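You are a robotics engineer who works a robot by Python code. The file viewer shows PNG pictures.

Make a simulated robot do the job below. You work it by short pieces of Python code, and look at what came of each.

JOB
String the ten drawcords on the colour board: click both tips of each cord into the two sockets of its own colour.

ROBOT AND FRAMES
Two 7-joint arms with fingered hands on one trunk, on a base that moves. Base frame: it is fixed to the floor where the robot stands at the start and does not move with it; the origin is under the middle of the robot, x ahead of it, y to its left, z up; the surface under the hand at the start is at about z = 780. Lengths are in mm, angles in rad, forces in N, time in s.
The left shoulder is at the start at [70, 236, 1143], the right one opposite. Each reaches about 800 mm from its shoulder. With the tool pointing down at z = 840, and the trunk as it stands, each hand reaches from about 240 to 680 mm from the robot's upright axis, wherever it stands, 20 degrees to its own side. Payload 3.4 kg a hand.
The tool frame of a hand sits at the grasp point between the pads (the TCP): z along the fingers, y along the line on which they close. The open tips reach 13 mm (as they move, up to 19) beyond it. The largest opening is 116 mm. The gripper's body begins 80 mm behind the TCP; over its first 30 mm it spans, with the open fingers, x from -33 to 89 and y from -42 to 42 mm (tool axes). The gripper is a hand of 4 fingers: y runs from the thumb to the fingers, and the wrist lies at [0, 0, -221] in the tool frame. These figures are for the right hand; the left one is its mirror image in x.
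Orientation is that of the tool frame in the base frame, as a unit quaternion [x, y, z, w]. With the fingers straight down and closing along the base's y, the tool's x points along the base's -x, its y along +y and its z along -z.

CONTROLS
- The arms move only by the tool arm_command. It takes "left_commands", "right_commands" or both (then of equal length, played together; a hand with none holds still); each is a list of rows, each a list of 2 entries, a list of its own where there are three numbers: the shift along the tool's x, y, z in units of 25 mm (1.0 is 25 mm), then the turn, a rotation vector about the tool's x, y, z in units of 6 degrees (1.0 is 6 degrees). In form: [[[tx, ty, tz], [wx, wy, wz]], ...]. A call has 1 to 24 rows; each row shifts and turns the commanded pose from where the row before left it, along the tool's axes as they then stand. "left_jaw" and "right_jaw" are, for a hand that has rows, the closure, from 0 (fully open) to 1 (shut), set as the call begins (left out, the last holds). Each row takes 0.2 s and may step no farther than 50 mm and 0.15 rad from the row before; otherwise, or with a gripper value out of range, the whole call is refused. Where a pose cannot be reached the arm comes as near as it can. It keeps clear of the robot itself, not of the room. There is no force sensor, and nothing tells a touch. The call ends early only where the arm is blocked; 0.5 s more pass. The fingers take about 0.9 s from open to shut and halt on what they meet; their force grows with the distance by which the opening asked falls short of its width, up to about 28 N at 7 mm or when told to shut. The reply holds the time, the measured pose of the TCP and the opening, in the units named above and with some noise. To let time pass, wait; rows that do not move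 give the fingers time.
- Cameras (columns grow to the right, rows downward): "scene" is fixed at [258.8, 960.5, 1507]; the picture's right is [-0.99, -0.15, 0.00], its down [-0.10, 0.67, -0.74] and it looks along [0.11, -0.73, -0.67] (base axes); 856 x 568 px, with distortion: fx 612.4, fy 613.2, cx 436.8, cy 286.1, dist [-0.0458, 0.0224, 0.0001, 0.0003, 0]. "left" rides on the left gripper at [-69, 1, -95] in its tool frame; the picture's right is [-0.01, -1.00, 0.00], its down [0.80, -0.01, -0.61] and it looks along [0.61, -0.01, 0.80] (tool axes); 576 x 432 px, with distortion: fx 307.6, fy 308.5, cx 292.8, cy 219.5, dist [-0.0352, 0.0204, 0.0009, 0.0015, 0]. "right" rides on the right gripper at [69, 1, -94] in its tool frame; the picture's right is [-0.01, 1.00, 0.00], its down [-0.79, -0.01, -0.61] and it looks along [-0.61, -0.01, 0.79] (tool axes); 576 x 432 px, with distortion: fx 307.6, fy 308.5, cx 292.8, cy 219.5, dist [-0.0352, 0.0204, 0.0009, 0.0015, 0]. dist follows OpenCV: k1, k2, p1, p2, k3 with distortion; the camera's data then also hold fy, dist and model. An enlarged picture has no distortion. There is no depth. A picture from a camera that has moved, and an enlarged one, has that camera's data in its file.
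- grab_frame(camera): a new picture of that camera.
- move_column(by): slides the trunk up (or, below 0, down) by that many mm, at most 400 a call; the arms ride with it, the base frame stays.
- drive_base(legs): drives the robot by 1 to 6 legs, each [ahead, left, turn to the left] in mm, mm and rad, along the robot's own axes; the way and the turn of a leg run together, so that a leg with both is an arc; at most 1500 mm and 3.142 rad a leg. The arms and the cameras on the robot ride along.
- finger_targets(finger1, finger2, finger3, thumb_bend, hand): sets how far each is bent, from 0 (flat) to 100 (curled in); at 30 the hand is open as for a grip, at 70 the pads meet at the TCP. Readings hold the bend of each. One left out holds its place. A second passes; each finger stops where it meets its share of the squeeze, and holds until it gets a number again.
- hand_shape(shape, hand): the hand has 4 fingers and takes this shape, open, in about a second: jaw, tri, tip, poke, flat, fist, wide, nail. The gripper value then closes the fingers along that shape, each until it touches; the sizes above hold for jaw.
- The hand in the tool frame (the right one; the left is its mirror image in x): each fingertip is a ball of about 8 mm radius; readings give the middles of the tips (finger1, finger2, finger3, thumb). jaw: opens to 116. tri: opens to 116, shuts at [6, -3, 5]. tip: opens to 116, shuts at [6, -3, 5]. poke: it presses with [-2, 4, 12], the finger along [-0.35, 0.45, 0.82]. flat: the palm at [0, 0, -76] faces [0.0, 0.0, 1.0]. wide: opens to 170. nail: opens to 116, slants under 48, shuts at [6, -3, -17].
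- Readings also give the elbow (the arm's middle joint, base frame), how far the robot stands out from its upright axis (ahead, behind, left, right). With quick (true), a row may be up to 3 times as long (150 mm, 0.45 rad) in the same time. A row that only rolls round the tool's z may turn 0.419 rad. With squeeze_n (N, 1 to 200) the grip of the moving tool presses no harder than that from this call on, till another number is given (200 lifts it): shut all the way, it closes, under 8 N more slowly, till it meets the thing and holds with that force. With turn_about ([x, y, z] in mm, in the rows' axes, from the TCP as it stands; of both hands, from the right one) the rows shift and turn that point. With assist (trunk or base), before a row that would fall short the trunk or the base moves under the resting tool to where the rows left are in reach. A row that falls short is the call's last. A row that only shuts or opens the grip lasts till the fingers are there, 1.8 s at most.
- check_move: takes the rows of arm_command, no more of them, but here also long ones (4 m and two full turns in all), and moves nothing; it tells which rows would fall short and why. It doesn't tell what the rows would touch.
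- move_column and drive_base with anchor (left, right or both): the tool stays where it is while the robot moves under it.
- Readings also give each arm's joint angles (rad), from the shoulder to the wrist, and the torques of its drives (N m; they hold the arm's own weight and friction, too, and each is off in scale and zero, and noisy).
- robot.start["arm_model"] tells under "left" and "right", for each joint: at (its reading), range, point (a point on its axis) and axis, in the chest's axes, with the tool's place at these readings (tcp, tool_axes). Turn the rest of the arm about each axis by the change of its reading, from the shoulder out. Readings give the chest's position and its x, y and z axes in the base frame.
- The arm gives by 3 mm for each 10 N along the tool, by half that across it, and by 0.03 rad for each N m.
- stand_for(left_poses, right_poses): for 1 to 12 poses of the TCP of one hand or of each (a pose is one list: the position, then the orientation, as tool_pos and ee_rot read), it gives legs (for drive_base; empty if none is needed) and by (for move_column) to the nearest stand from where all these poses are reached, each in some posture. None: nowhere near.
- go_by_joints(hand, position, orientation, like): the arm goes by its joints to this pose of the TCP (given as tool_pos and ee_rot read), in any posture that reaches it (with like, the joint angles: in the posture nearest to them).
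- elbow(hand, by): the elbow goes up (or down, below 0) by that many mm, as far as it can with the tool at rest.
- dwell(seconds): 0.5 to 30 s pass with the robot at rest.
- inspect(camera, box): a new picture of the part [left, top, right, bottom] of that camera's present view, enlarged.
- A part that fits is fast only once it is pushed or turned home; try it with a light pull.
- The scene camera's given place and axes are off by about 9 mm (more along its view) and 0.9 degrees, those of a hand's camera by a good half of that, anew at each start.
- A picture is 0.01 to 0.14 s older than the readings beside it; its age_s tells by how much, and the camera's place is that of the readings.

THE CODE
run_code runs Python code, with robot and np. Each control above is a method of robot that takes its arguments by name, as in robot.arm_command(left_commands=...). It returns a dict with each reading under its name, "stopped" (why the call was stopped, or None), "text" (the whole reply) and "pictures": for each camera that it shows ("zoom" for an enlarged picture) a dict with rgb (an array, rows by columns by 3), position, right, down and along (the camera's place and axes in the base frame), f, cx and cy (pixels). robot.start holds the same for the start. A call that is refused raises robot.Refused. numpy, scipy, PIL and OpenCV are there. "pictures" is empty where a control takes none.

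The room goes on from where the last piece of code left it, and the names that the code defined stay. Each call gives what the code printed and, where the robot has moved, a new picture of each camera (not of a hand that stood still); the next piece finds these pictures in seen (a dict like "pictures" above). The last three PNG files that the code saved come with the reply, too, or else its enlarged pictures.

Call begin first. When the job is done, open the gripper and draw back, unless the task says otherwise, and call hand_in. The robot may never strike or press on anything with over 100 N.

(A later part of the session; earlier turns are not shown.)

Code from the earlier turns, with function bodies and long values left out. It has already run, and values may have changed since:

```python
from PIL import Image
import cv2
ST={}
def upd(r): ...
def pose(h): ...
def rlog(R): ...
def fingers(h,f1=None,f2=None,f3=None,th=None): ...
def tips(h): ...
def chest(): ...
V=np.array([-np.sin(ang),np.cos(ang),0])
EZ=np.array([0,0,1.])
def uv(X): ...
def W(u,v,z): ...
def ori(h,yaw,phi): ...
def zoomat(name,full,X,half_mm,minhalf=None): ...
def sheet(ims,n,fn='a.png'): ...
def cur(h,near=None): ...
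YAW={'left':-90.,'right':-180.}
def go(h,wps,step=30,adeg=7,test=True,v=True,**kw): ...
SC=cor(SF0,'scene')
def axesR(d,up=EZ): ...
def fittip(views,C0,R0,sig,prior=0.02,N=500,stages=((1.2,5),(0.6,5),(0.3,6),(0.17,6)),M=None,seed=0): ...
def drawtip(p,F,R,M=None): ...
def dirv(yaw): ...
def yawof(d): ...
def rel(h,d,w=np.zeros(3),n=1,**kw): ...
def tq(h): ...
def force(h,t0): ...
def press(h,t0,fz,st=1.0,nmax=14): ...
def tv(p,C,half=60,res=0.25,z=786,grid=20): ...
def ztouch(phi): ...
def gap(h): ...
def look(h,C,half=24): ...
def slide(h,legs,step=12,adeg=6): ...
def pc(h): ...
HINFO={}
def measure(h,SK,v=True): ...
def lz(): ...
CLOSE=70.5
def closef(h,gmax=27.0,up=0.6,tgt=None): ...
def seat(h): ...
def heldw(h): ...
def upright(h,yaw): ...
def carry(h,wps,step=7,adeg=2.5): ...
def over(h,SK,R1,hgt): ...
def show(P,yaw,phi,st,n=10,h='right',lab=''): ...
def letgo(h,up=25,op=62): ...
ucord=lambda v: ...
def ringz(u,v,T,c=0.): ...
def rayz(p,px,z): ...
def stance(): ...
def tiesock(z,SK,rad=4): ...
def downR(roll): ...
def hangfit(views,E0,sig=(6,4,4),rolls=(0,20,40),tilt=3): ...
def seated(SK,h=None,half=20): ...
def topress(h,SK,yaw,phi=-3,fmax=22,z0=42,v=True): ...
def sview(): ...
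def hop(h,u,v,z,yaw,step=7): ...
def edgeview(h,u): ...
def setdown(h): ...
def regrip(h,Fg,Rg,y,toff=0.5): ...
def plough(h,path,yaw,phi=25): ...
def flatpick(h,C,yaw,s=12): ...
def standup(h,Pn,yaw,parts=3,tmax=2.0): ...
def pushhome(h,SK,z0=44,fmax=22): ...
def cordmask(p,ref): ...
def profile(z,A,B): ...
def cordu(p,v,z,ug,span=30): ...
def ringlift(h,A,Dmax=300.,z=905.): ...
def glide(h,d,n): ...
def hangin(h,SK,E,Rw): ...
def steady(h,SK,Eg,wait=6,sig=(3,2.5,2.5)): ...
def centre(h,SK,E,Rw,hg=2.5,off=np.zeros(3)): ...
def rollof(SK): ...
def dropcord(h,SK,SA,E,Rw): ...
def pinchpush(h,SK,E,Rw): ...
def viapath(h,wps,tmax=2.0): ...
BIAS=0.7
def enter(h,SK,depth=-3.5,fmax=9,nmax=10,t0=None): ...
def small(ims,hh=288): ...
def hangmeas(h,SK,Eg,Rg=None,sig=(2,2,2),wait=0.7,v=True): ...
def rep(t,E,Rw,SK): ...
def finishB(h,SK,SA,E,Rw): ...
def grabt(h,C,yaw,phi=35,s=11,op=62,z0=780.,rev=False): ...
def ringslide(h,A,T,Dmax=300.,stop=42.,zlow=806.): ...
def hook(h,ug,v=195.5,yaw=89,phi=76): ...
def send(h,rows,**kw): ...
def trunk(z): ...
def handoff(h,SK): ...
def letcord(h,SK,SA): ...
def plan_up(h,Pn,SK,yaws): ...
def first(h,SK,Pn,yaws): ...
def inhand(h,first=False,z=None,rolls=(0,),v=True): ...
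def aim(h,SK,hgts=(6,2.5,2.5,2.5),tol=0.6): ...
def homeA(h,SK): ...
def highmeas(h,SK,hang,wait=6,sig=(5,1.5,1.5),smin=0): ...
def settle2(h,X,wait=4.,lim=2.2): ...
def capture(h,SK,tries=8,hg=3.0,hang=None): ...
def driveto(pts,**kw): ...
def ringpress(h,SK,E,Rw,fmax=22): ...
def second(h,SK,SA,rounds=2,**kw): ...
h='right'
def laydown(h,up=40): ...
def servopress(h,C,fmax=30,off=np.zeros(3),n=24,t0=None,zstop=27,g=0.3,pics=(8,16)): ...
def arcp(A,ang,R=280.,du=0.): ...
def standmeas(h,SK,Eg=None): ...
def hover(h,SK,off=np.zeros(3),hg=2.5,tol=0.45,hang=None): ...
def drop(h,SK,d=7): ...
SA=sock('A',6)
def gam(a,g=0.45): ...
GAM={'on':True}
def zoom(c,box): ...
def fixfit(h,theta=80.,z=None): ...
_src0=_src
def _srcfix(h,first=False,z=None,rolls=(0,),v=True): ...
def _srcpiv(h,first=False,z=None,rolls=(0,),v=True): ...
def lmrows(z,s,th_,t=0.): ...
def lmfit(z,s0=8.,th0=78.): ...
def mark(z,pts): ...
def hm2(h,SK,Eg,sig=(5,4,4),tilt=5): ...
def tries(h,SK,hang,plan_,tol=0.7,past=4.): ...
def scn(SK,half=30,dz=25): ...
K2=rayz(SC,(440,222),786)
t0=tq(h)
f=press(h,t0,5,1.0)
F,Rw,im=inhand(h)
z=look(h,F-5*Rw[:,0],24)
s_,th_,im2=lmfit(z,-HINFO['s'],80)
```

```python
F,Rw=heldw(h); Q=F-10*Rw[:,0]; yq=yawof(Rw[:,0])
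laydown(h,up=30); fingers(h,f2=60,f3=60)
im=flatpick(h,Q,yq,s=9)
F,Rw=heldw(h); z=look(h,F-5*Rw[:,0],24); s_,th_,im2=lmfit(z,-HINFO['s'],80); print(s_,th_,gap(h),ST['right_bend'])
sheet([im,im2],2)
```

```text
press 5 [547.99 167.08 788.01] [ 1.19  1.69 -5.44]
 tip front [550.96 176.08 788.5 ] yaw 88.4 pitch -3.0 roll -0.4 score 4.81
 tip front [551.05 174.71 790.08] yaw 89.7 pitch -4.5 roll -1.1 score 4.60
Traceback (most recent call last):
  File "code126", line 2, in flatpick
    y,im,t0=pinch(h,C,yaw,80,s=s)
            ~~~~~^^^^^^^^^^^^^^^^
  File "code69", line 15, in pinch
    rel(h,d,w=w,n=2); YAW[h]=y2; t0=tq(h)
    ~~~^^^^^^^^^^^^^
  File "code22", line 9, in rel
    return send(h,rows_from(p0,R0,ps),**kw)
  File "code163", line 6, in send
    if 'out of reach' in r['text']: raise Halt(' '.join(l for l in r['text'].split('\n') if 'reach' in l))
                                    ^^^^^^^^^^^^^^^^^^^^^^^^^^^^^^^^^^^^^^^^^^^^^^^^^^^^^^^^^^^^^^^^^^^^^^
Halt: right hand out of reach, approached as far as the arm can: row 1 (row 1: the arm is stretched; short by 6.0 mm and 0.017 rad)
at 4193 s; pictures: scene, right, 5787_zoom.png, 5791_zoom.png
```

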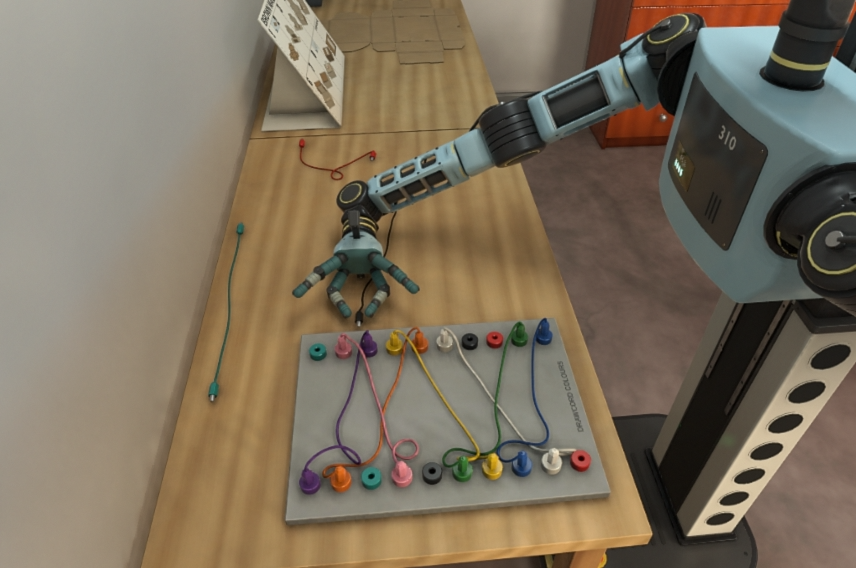

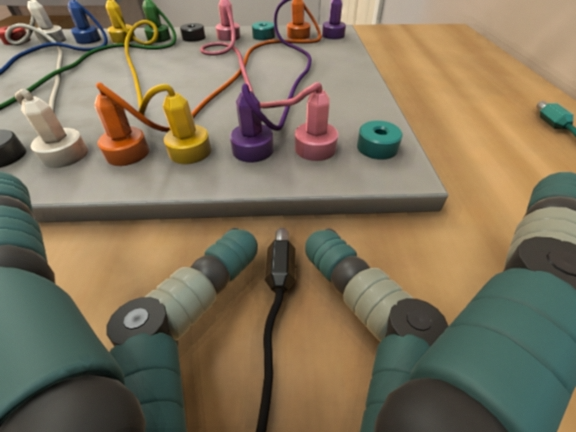

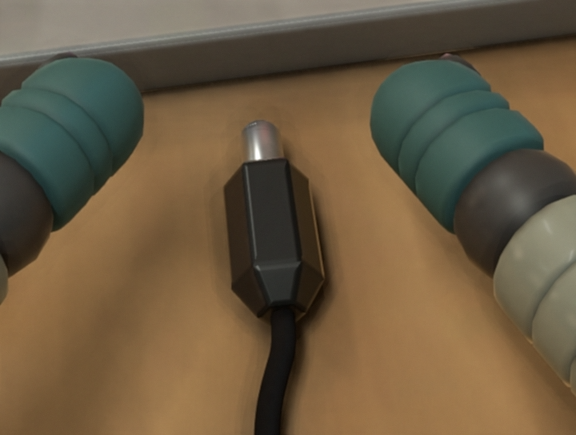

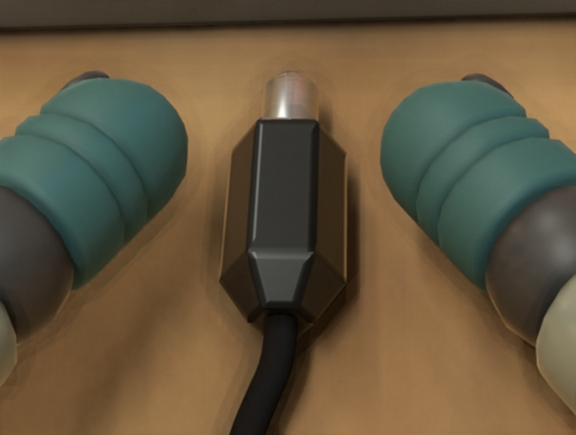

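```python
def looktip2(h,C,yaw,wide=False,z=786.4):
    C=np.array(C,float); C[2]=z; p=look(h,C,34 if wide else 23)
    F,R,sc,mu=fittip([p],C,axesR(dirv(yaw)),[5,5,.02,.05,.05,12] if wide else [2,2,.02,.05,.05,4],N=300,stages=((2,4),(1.2,4),(0.6,5),(0.3,6),(0.17,6)) if wide else ((1.2,4),(0.6,5),(0.3,6),(0.17,6)))
    y=yawof(R[:,0]); y+=360*np.round((yaw-y)/360); print(' tip front',uv(F),'yaw %.1f sc %.2f'%(y,sc))
    return F,R,y,drawtip(p,F,R)
def flatpick2(h,C,yaw,s=11.5,phi=80):
    Fg,Rg,y,im=looktip2(h,C,yaw,True)
    G=Fg-s*Rg[:,0]; G[2]=798
    fingers(h,f2=63,f3=63); go(h,[(G,y,phi)],step=15,v=False)
    Fg,Rg,y2,im=looktip2(h,Fg-10*Rg[:,0],y)
    G=Fg-s*Rg[:,0]; P=cur(h)[0]; d=G-P; d[2]=max(ztouch(phi),786)+2.5-P[2]
    rel(h,d,w=rlog(ori(h,y2,phi)@pose(h)[1].T),n=2); YAW[h]=y2; t0=tq(h)
    f=press(h,t0,6,1.0); rel(h,(-f[2]/3.3+0.5)*EZ)
    Fg,Rg,y3,im=looktip2(h,Fg-10*Rg[:,0],y2)
    P,R=pose(h); d=Fg-s*Rg[:,0]-(P+R@pc(h)); d[2]=0
    if np.linalg.norm(d)>0.6: rel(h,d)
    fingers(h,f2=CLOSE,f3=CLOSE); print(' fine',uv(d)[:2],'closed',tips(h)[1:3].ravel(),force(h,t0))
    rel(h,-0.8*EZ); f=press(h,t0,11,1.0); rel(h,(-f[2]/3.3-1.2)*EZ)
    if gap(h)>27: closef(h); seat(h)
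    rel(h,7*EZ,n=3)
    F,Rw,im2=inhand(h,True); return im2
P,y_,f_=cur(h,YAW[h]); go(h,[(W(549,155,822),86,74)])
upd(robot.move_column(by=-40.,anchor='right')); print(chest()[0][2])
im=flatpick2(h,W(551,167,786),89)
F,Rw=heldw(h); z=look(h,F-5*Rw[:,0],24); s_,th_,im2=lmfit(z,-HINFO['s'],80); print(s_,th_,gap(h),ST['right_bend'])
sheet([im,im2],2)
```

```text
right pinch [549.74 154.72 823.7 ] err [ 0.74 -0.28  1.7 ] yaw 85.9 phi 73.7 q [ 0.82  0.47 -0.83  0.84  2.21 -1.26 -0.14] elb [242. -91. 985.]
1106.0
 tip front [551.25 178.72 786.4 ] yaw 87.6 sc 5.31
 tip front [551.3  178.02 786.39] yaw 87.4 sc 5.19
 press 6 [549.41 164.35 786.1 ] [ 1.23  2.05 -8.93]
 tip front [551.86 179.14 786.39] yaw 87.3 sc 5.16
 fine [0.06 0.76] closed [-19.3  12.5   6.9 -19.2 -16.4   5.9] [-0.87  0.01 -2.52]
 press 3 [551.36 167.86 786.51] [ -0.03  -0.46 -11.18]
 closed 0 [-19.7  11.8   5.5 -18.8 -14.7   7.4]
 press 4 [551.37 167.53 786.41] [ 1.41  3.53 -9.92]
 held: s -11.1 t 0.0 theta 83.3 roll 2.4 gap 26.4
11.425300091088566 82.0 26.4 [0.0, 66.0, 65.0, 2.0]
at 4211 s; pictures: scene, right, left, a.png
```

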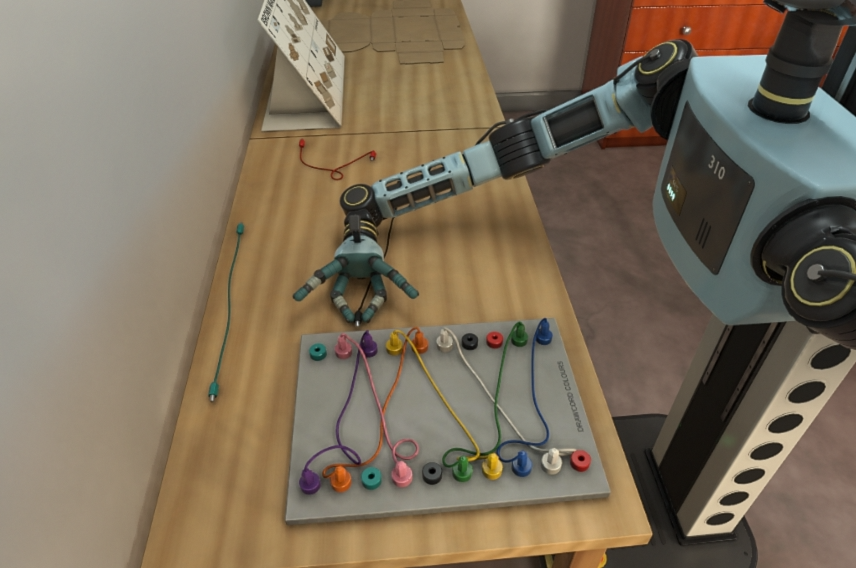

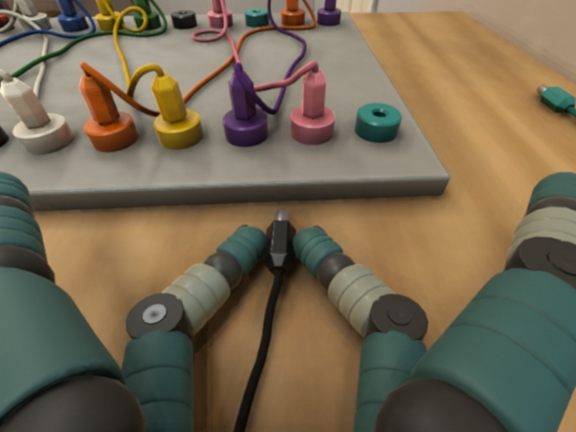

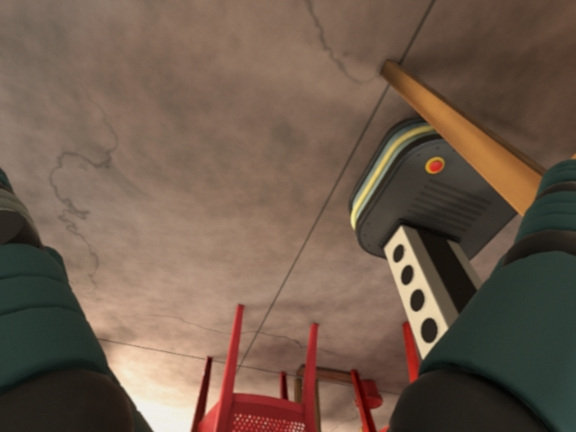

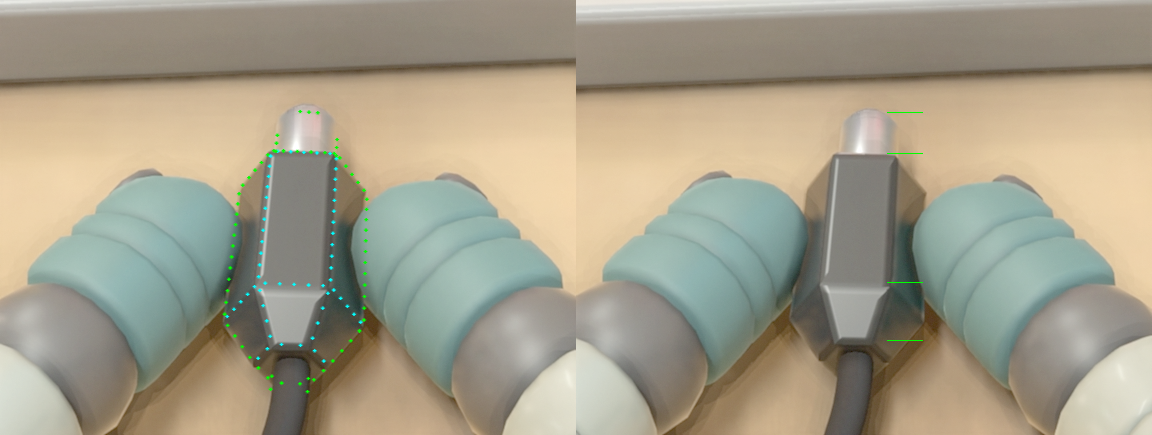

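```python
_src=_srcfix; inhand(h)
hop(h,480,172,800,88); hop(h,400,170,800,90); hop(h,392,122,805,90)
trunk(1175)
driveto([(-70,270)],anchor='right'); inhand(h)
Pn=W(392,122,814)
via,yw=plan_up(h,Pn,SA,(120,110))
im=viapath(h,[(Pn,ori(h,*v_)) for v_ in via]+[(Pn,lambda:upright(h,yw))],tmax=3.5); YAW[h]=yw
Rup=upright(h,yw); Pu=Pn+(852-Pn[2])*EZ; Po=over(h,SA,Rup,12); Pm=Po.copy(); Pm[2]=max(852,Po[2])
carry(h,[(Pu,Rup),(Pm,Rup),(Po,Rup)],step=7,adeg=2)
e,im1=aim(h,SA,hgts=(7,4,4))
z2=zoomat('scene',SC,SA+10*EZ,20)['rgb']
sheet([im,im1,cv2.resize(z2[164:384,318:538],(432,432),interpolation=cv2.INTER_CUBIC)],3)
```

```text
held: s -11.2 t 0.3 theta 80.0 roll 1.6 gap 26.4
 at [476.86 169.33 801.8 ] q [ 0.6   0.66 -0.79  1.27  2.31 -1.17 -0.1 ] gap 25.4
 held: s -11.1 t -0.0 theta 80.1 roll 3.4 gap 25.4
 at [399.13 166.72 800.6 ] q [ 0.37  0.84 -0.73  1.61  2.34 -1.07 -0.1 ] gap 25.4
 held: s -11.0 t -0.0 theta 80.1 roll 3.7 gap 25.4
 at [391.09 120.29 805.41] q [ 0.33  0.95 -0.69  1.61  2.44 -1.15 -0.17] gap 25.4
 held: s -10.9 t -0.0 theta 80.1 roll 3.4 gap 25.4
 chest z 1174
 base -70 268 0 pinch [391.07 119.8  807.1 ] q [ 0.47  0.72 -0.76  1.13  2.37 -1.35 -0.33]
 held: s -10.8 t -0.0 theta 80.1 roll 3.7 gap 25.4
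 way [(np.float64(91.61983083266344), 20)] 120
 at [391.49 121.75 813.1 ] q [ 0.91  0.81 -1.17  1.74  1.37 -1.29  0.78] gap 25.4
 held: s -10.7 t -0.0 theta 80.0 roll -2.5 gap 25.4
 at [391.38 122.47 813.38] q [ 1.12  0.58 -1.46  1.75  1.06 -1.62  0.63] gap 25.4
 held: s -10.9 t -0.0 theta 79.9 roll -5.5 gap 25.4
 at [375.35 247.65 841.39] q [ 1.16  0.18 -1.46  1.54  1.06 -1.74  0.79] gap 25.4
 pin-hole [-1.14 -0.49 13.18] axis [-0. -0.] t -0.0 s -10.8 gap 25.4
 pin-hole [-0.36 -0.29  7.25] axis [0. 0.] t -0.0 s -10.7 gap 25.4
 pin-hole [ 0.   -0.34  3.63] axis [-0. -0.] t -0.0 s -11.0 gap 25.4
at 4241 s; pictures: scene, right, left, a.png
```

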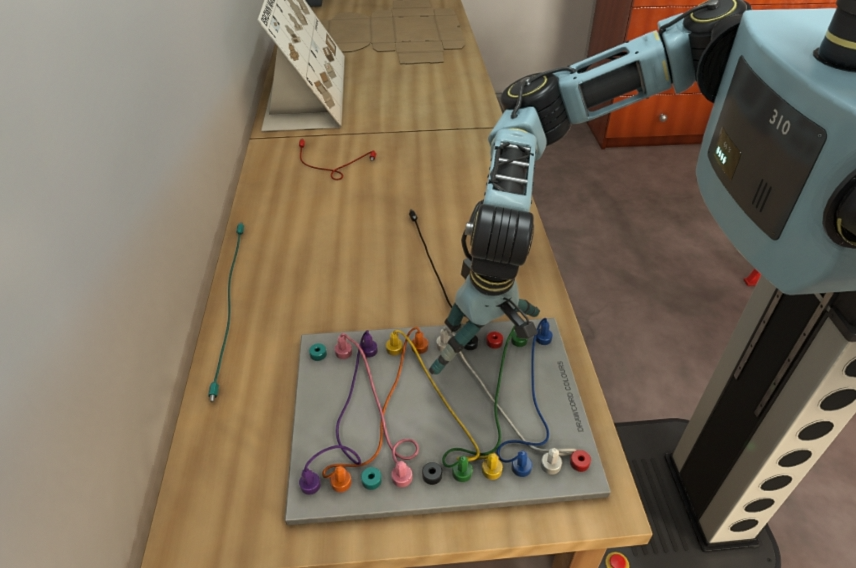

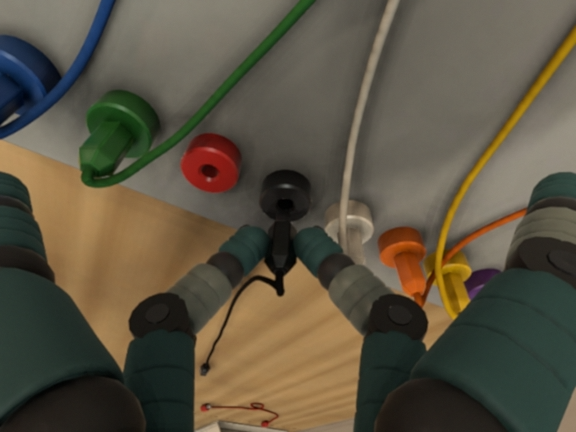

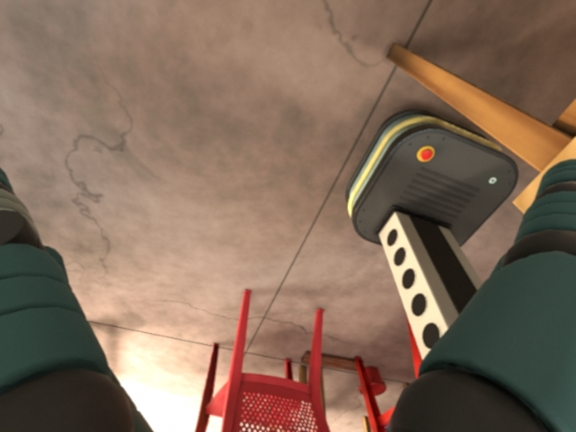

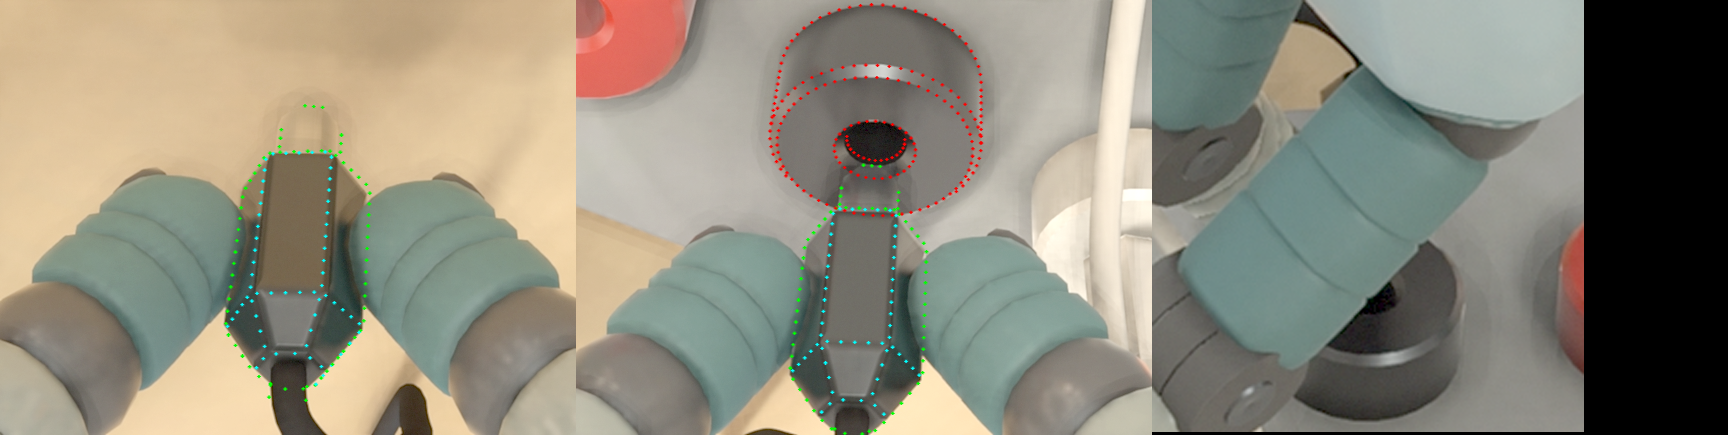

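```python
HINFO['t0']=1.1
e,im1=aim(h,SA,hgts=(2.5,2.5,2.5,2.5))
t0=tq(h); ims=[im1]; a=dirv(YAW[h]); bias=BIAS*a+0.9*EZ
for k in range(4):
    rel(h,-1.3*EZ); f=force(h,t0); E,C,ax,im=measure(h,SA,v=False)
    z=look(h,SA+13*EZ,25); s_,th_,im2=lmfit(z,-HINFO['s'],80); ims.append(im2)
    print(uv(E-C-bias),f,'s %.1f roll %.1f gap %.1f'%(HINFO['s'],HINFO['roll'],gap(h)),'lm %.1f %.1f'%(s_,th_))
    if -f[2]>4 or gap(h)<23.5 or abs(th_-80)>5: break
sheet(ims[-3:],3)
```

```text
pin-hole [ 0.28 -1.03  3.35] axis [-0.01 -0.  ] t 0.8 s -11.4 gap 25.4
 pin-hole [ 0.01 -0.39  2.47] axis [-0.01 -0.01] t 0.8 s -11.4 gap 25.4
 pin-hole [0.45 1.05 2.33] axis [0. 0.] t 0.8 s -11.4 gap 25.4
 pin-hole [0.   0.15 2.37] axis [0. 0.] t 0.8 s -11.4 gap 25.4
[0.12 0.11 1.14] [ 0.45  1.61 -1.52] s -11.4 roll -5.9 gap 25.4 lm 10.7 82.0
[0.14 0.07 0.7 ] [ 0.32  1.   -1.63] s -11.4 roll -5.8 gap 25.4 lm 10.7 81.5
[ 0.09 -0.2  -0.99] [-0.07  1.15 -2.27] s -11.1 roll -0.5 gap 25.4 lm 10.5 80.0
[-0.16  0.13 -1.64] [ 0.01  1.44 -3.65] s -10.9 roll 0.1 gap 25.4 lm 10.2 77.5
at 4245 s; pictures: scene, right, a.png
```

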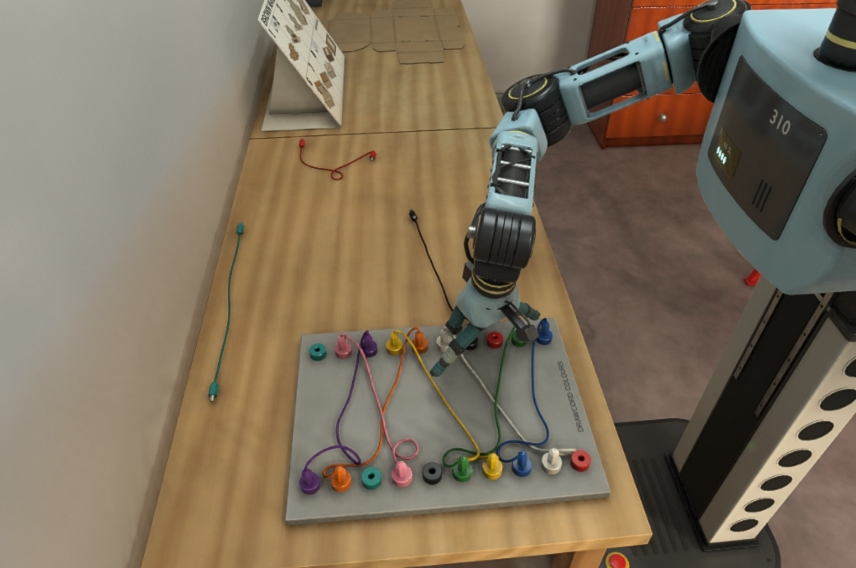

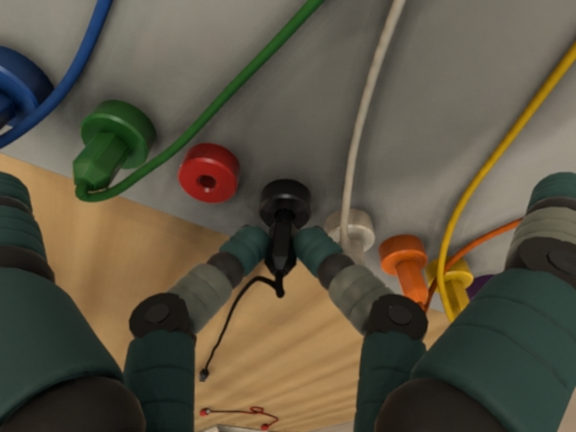

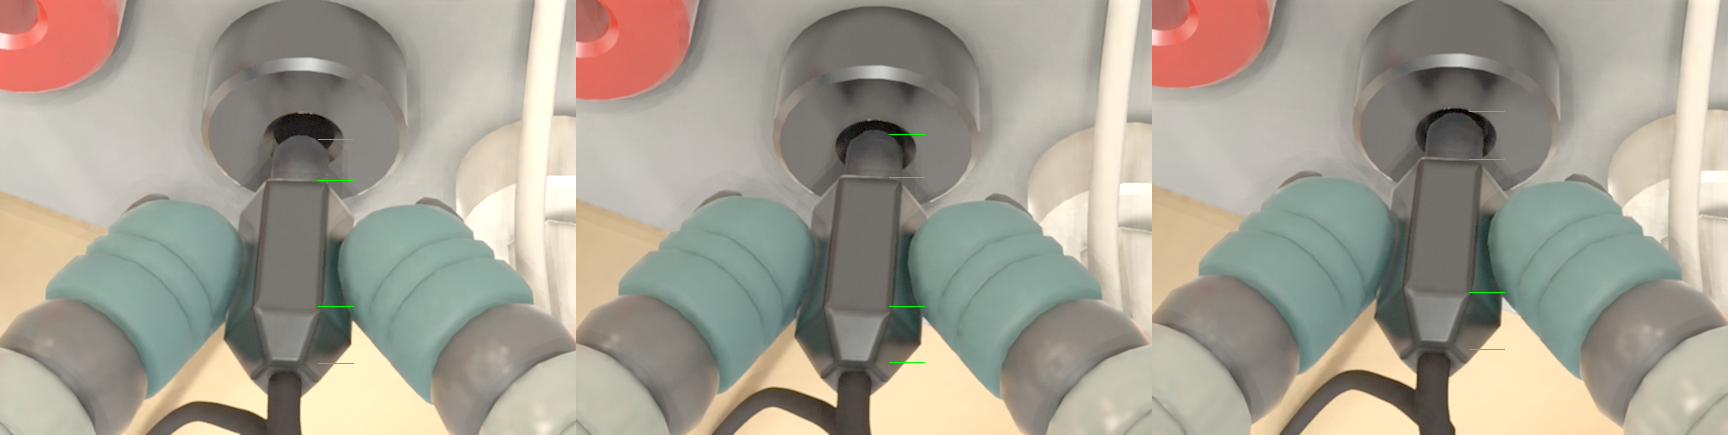

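```python
ims=[]
for k in range(5):
    rel(h,-1.2*EZ+np.clip((80-th_)*0.2,-0.6,0.6)*a); f=force(h,t0); E,C,ax,im=measure(h,SA,v=False)
    z=look(h,SA+13*EZ,25); s_,th_,im2=lmfit(z,-HINFO['s'],80); ims.append(im2); e=E-C-bias
    print(uv(e),f,'s %.1f roll %.1f gap %.1f'%(HINFO['s'],HINFO['roll'],gap(h)),'lm %.1f %.1f'%(s_,th_))
    if -f[2]>7 or gap(h)<23 or abs(th_-80)>6 or e[2]<-5.5: break
sheet(ims[-3:],3)
```

```text
[-0.15  0.2  -2.14] [-0.21  1.5  -4.45] s -10.9 roll 0.1 gap 25.4 lm 10.2 80.5
[-0.28  0.25 -3.09] [-0.37  1.25 -4.28] s -10.8 roll 1.0 gap 24.9 lm 10.0 81.0
[-0.13 -0.13 -3.75] [ 0.61  1.85 -5.96] s -10.3 roll 3.1 gap 24.9 lm 9.6 76.0
[-0.28  0.42 -4.13] [ 0.65  1.62 -5.94] s -9.7 roll 2.1 gap 24.9 lm 7.0 66.0
at 4247 s; pictures: scene, right, a.png
```

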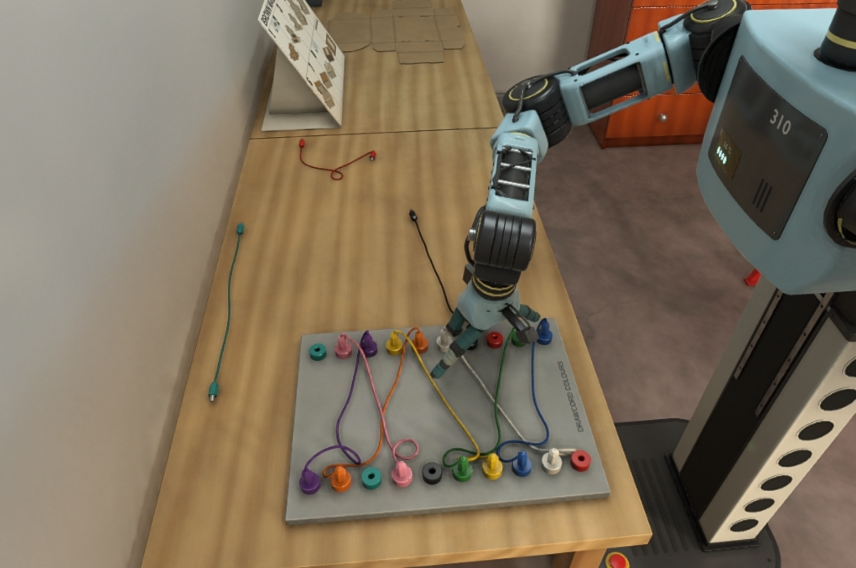

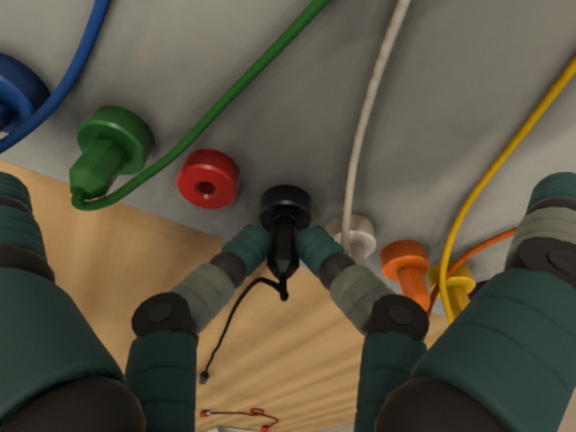

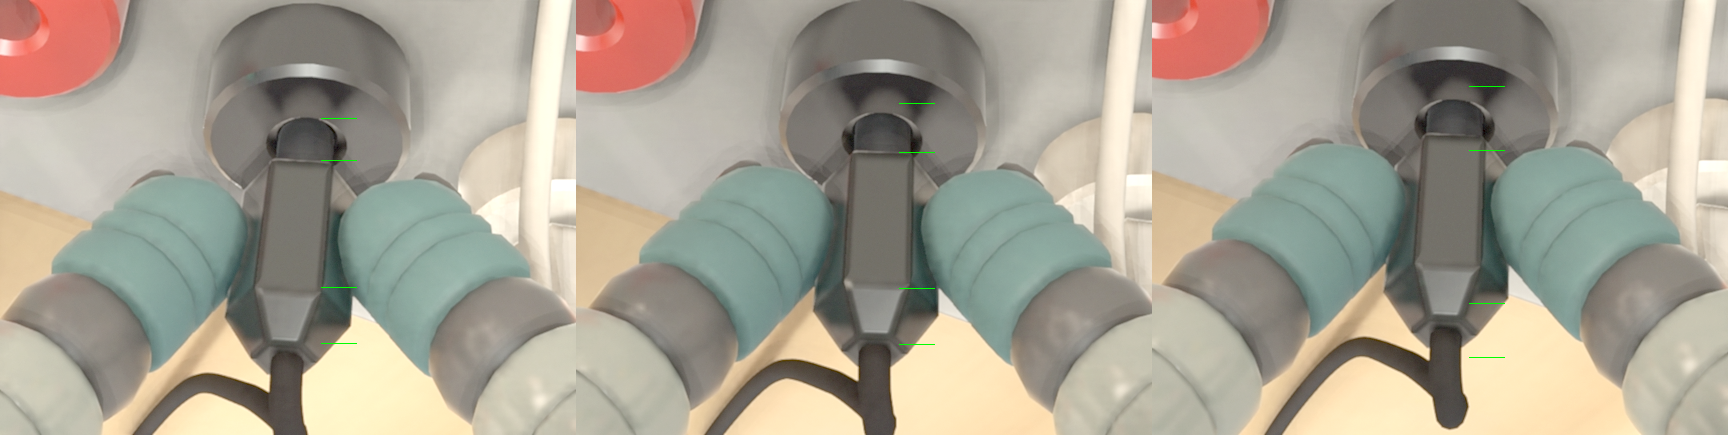

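```python
_src=_src0; HINFO.pop('t0')
ims=homeA(h,SA); sheet(ims,2)
z=zoom('scene',[420,305,530,378]); Image.fromarray(z['rgb']).save('b.png'); GAM['on']=False
```

```text
press 39.6/2 39.1/3 37.5/6 35.8/7 30.1/6 31.7/8 31.1/11 30.4/15 31.2/18 30.1/19 31.5/25 gap 12.4
 shoulder-socket [-0.14  0.5  -8.42] axis [-0.06  0.03 -1.  ] sc 3.49
at 4264 s; pictures: scene, right, a.png, b.png
```

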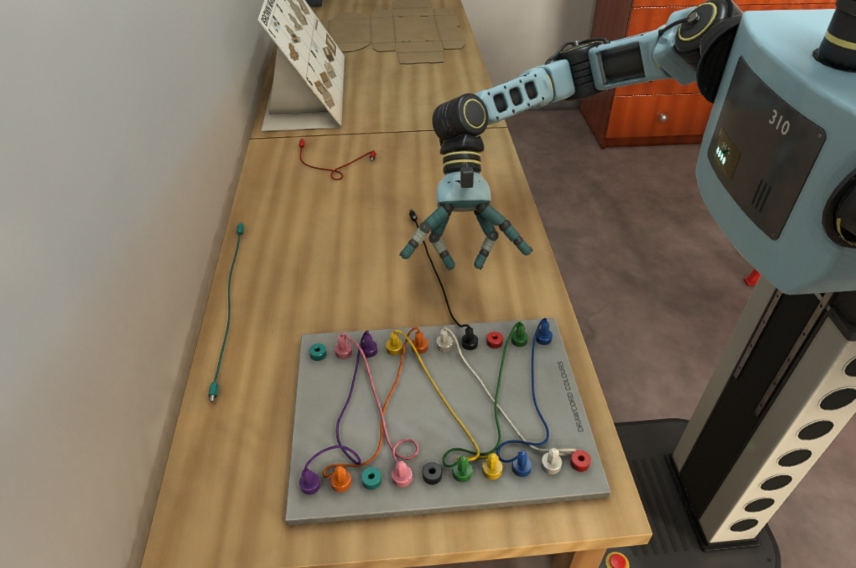

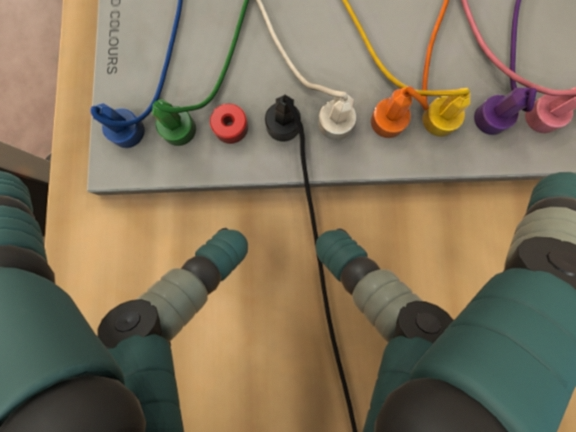

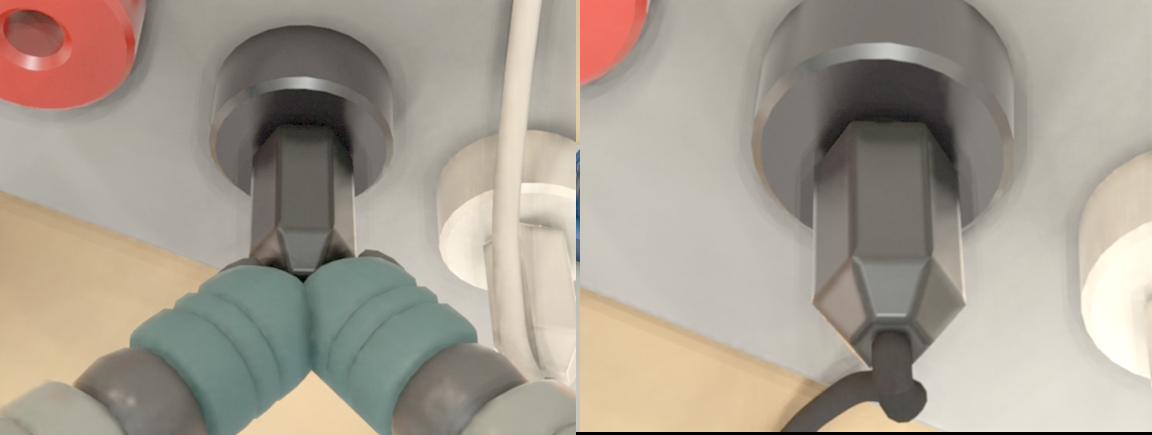

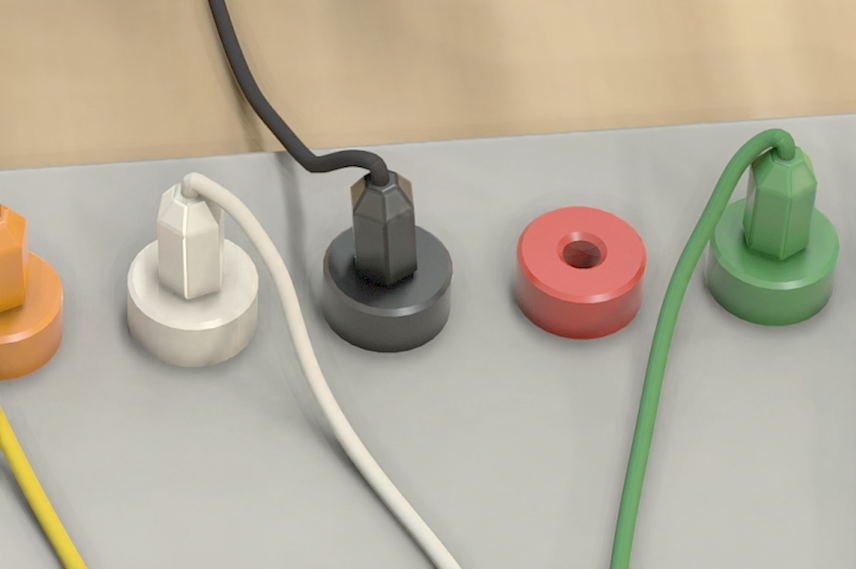

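```python
trunk(1150)
T=rayz(SC,(415,220),786); print(uv(T))
ims=hook(h,394); sheet(ims,3)
```

```text
chest z 1150
[441.73 -87.5  786.  ]
 cord at u 396.5 contrast 115
 press 5 [395.69 189.29 786.08] [-0.61 -0.11 -4.48]
 at [397.08 192.85 787.37] [-1.8  -1.76  0.76]
 closed 0 [-19.6   8.    3.5 -19.1  -6.6   2.5]
 gap 15.8
 gap 17.7
at 4279 s; pictures: scene, right, left, a.png
```

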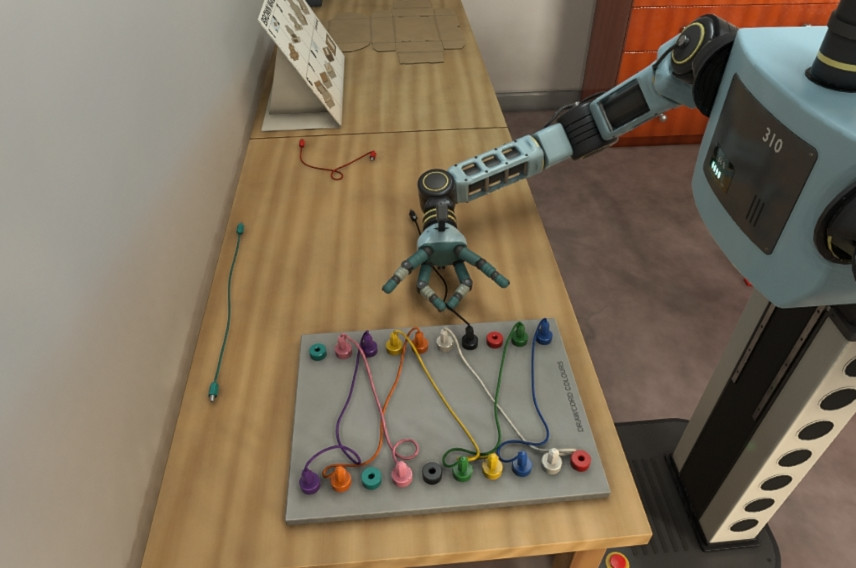

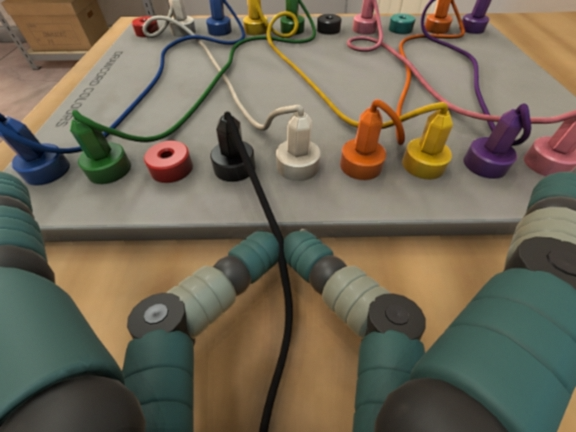

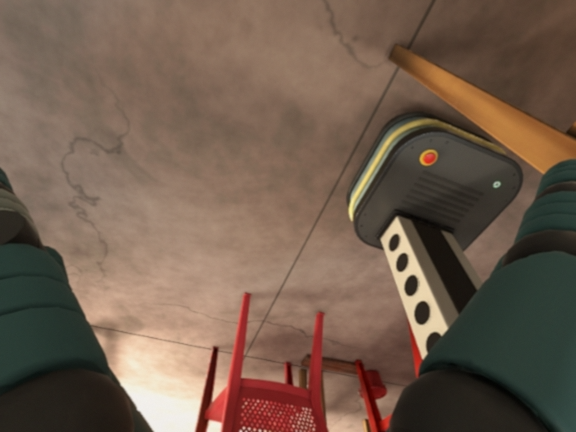

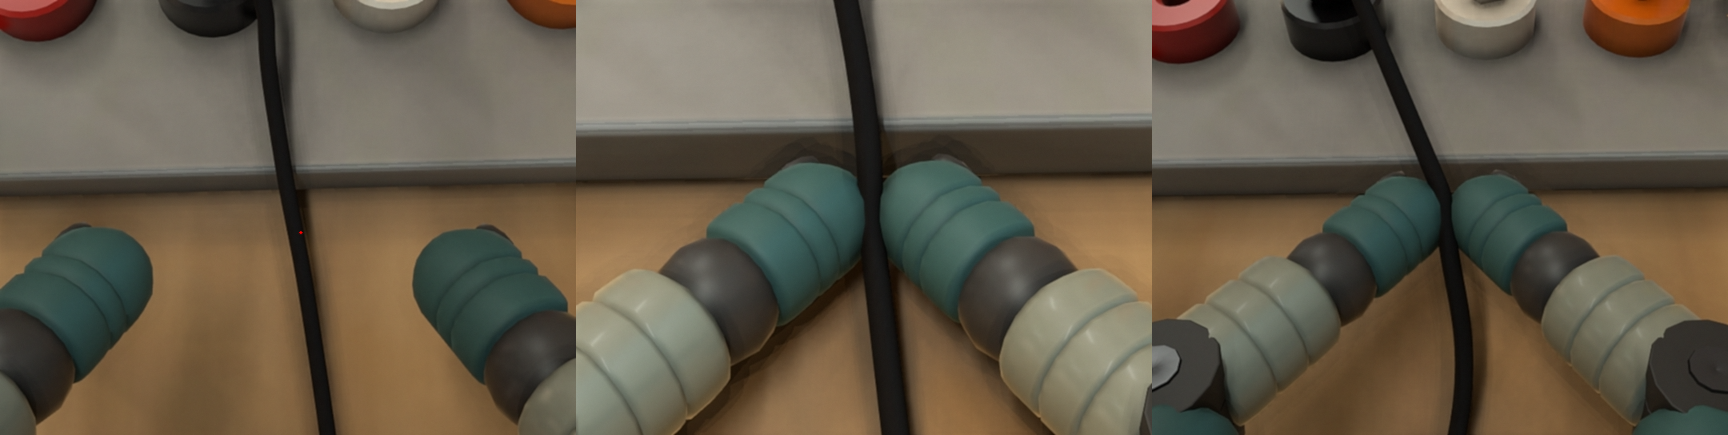

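```python
rel(h,W(-10,10,-6)-W(0,0,0),n=3); fingers(h,f2=60,f3=60); rel(h,28*EZ,n=3)
go(h,[(W(392,205,838),92,70)],v=False)
GAM['on']=True
z1=tiesock(look(h,W(388,222,808),35),SA)[0]; z2=tiesock(zoomat('scene',SC,W(388,222,808),25),SA,2)[0]; GAM['on']=False
sheet([tv(z1,W(388,220,806),35,z=806,res=0.14,grid=10),tv(z2,W(388,220,806),35,z=806,res=0.14,grid=10)],2)
```

```text
at 4282 s; pictures: scene, right, a.png
```

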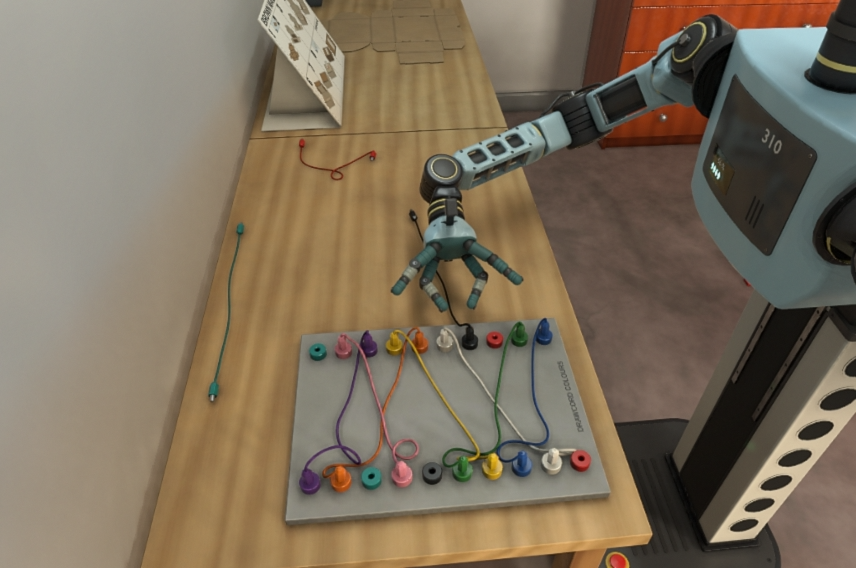

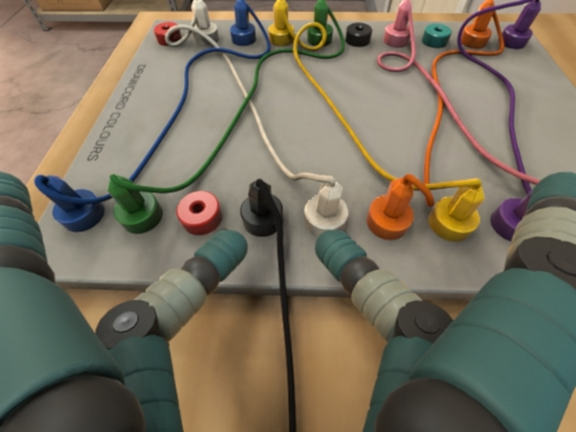

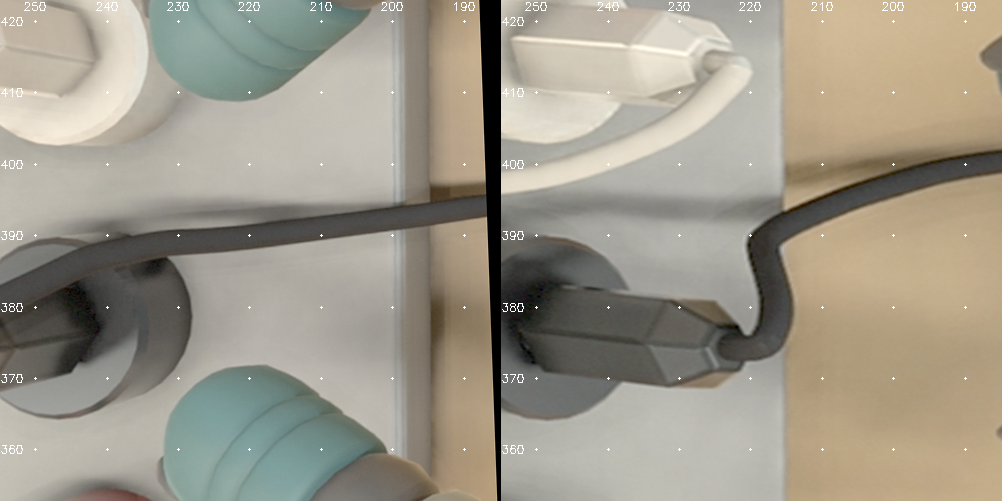

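```python
fingers(h,f2=61,f3=61)
go(h,[(W(390,218,822),92,74)],step=12,v=False)
P,R=pose(h); rel(h,W(390,219,805)-(P+R@pc(h)),n=4); t0=tq(h)
f=press(h,t0,3.5,1.0,nmax=8); rel(h,(-f[2]/3.3+0.6)*EZ)
ims=[look(h,cur(h)[0],30)['rgb']]
closef(h,gmax=15,up=0.3,tgt=73); fingers(h,f2=73,f3=73); print(' gap %.1f'%gap(h))
ims.append(look(h,cur(h)[0],30)['rgb'])
rel(h,W(0,-12,8)-W(0,0,0),n=4); fingers(h,f2=73,f3=73); print(' gap %.1f'%gap(h))
ims.append(look(h,cur(h)[0],40)['rgb']); sheet(ims,3)
```

```text
press 4 [388.59 219.39 801.1 ] [ 0.6   0.12 -3.91]
 closed 4 [-18.9   8.3   4.4 -19.2  -7.2   2.2]
 gap 15.5
 gap 15.5
at 4298 s; pictures: scene, right, a.png
```

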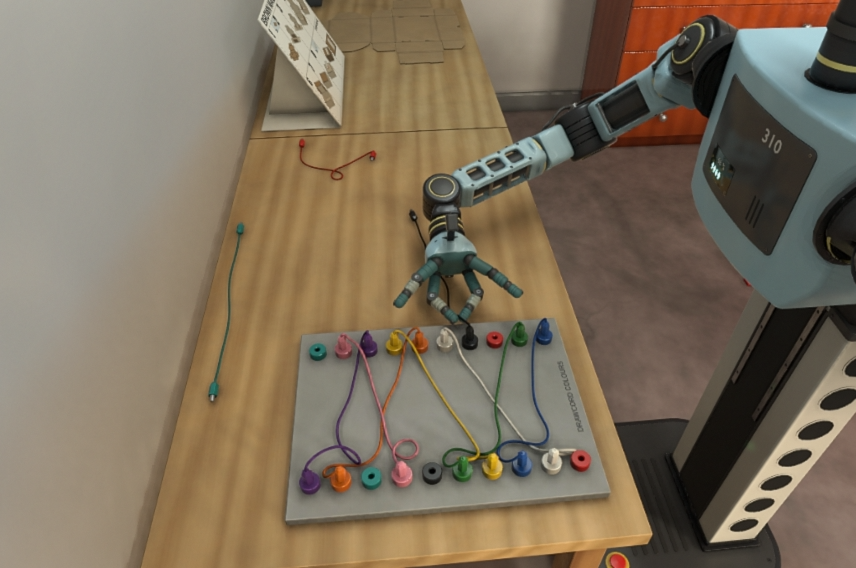

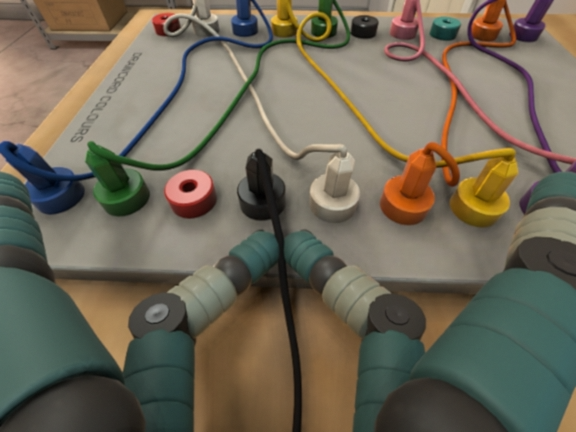

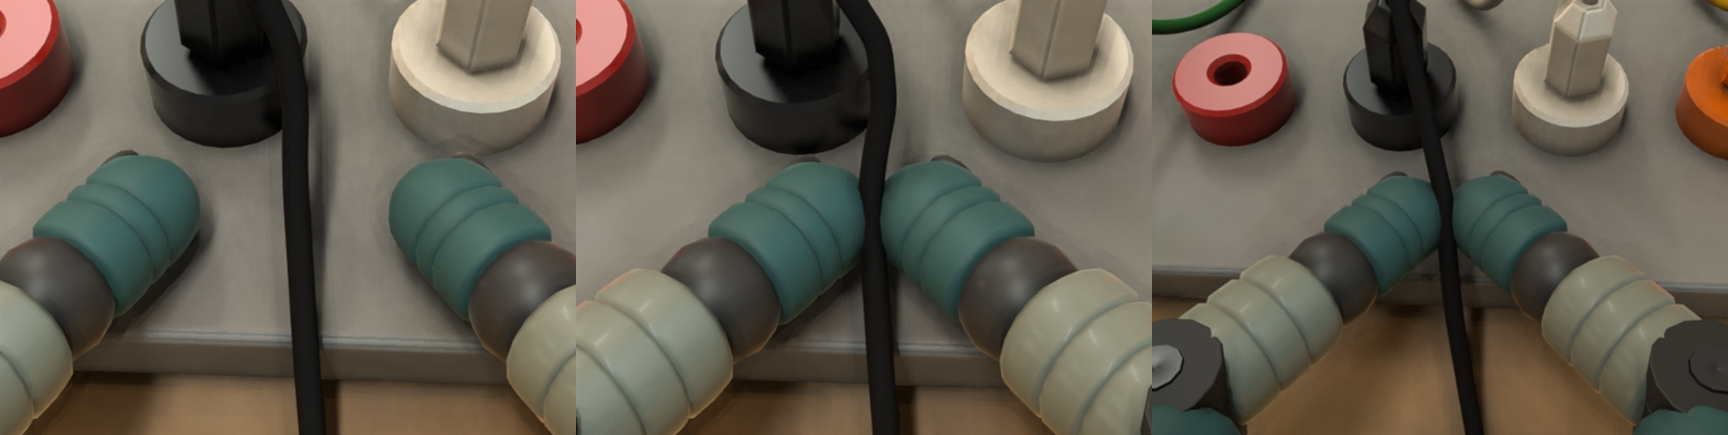

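```python
t0=tq(h); ims=[]
for d in ((1,-10,0),(2,-10,-3),(2,-10,-6),(2,-10,-5),(2,-12,0)):
    rel(h,W(*d)-W(0,0,0),n=3); f=force(h,t0); fingers(h,f2=73,f3=73); print(uv(cur(h)[0]),f,gap(h)); ims.append(look(h,cur(h)[0]+15*V,45)['rgb'])
    if np.linalg.norm(f)>7: break
sheet(small(ims),3)
```

```text
[391.89 196.   811.8 ] [-1.5  -0.97  0.76] 12.9
[392.82 186.88 808.4 ] [-1.21 -1.23  0.53] 12.9
[394.6  177.66 801.  ] [-1.52 -1.8   1.02] 12.9
[396.63 166.5  797.6 ] [-0.54 -1.72  0.76] 12.9
[398.25 155.04 796.  ] [-1.4  -2.67  0.75] 12.9
at 4307 s; pictures: scene, right, a.png
```

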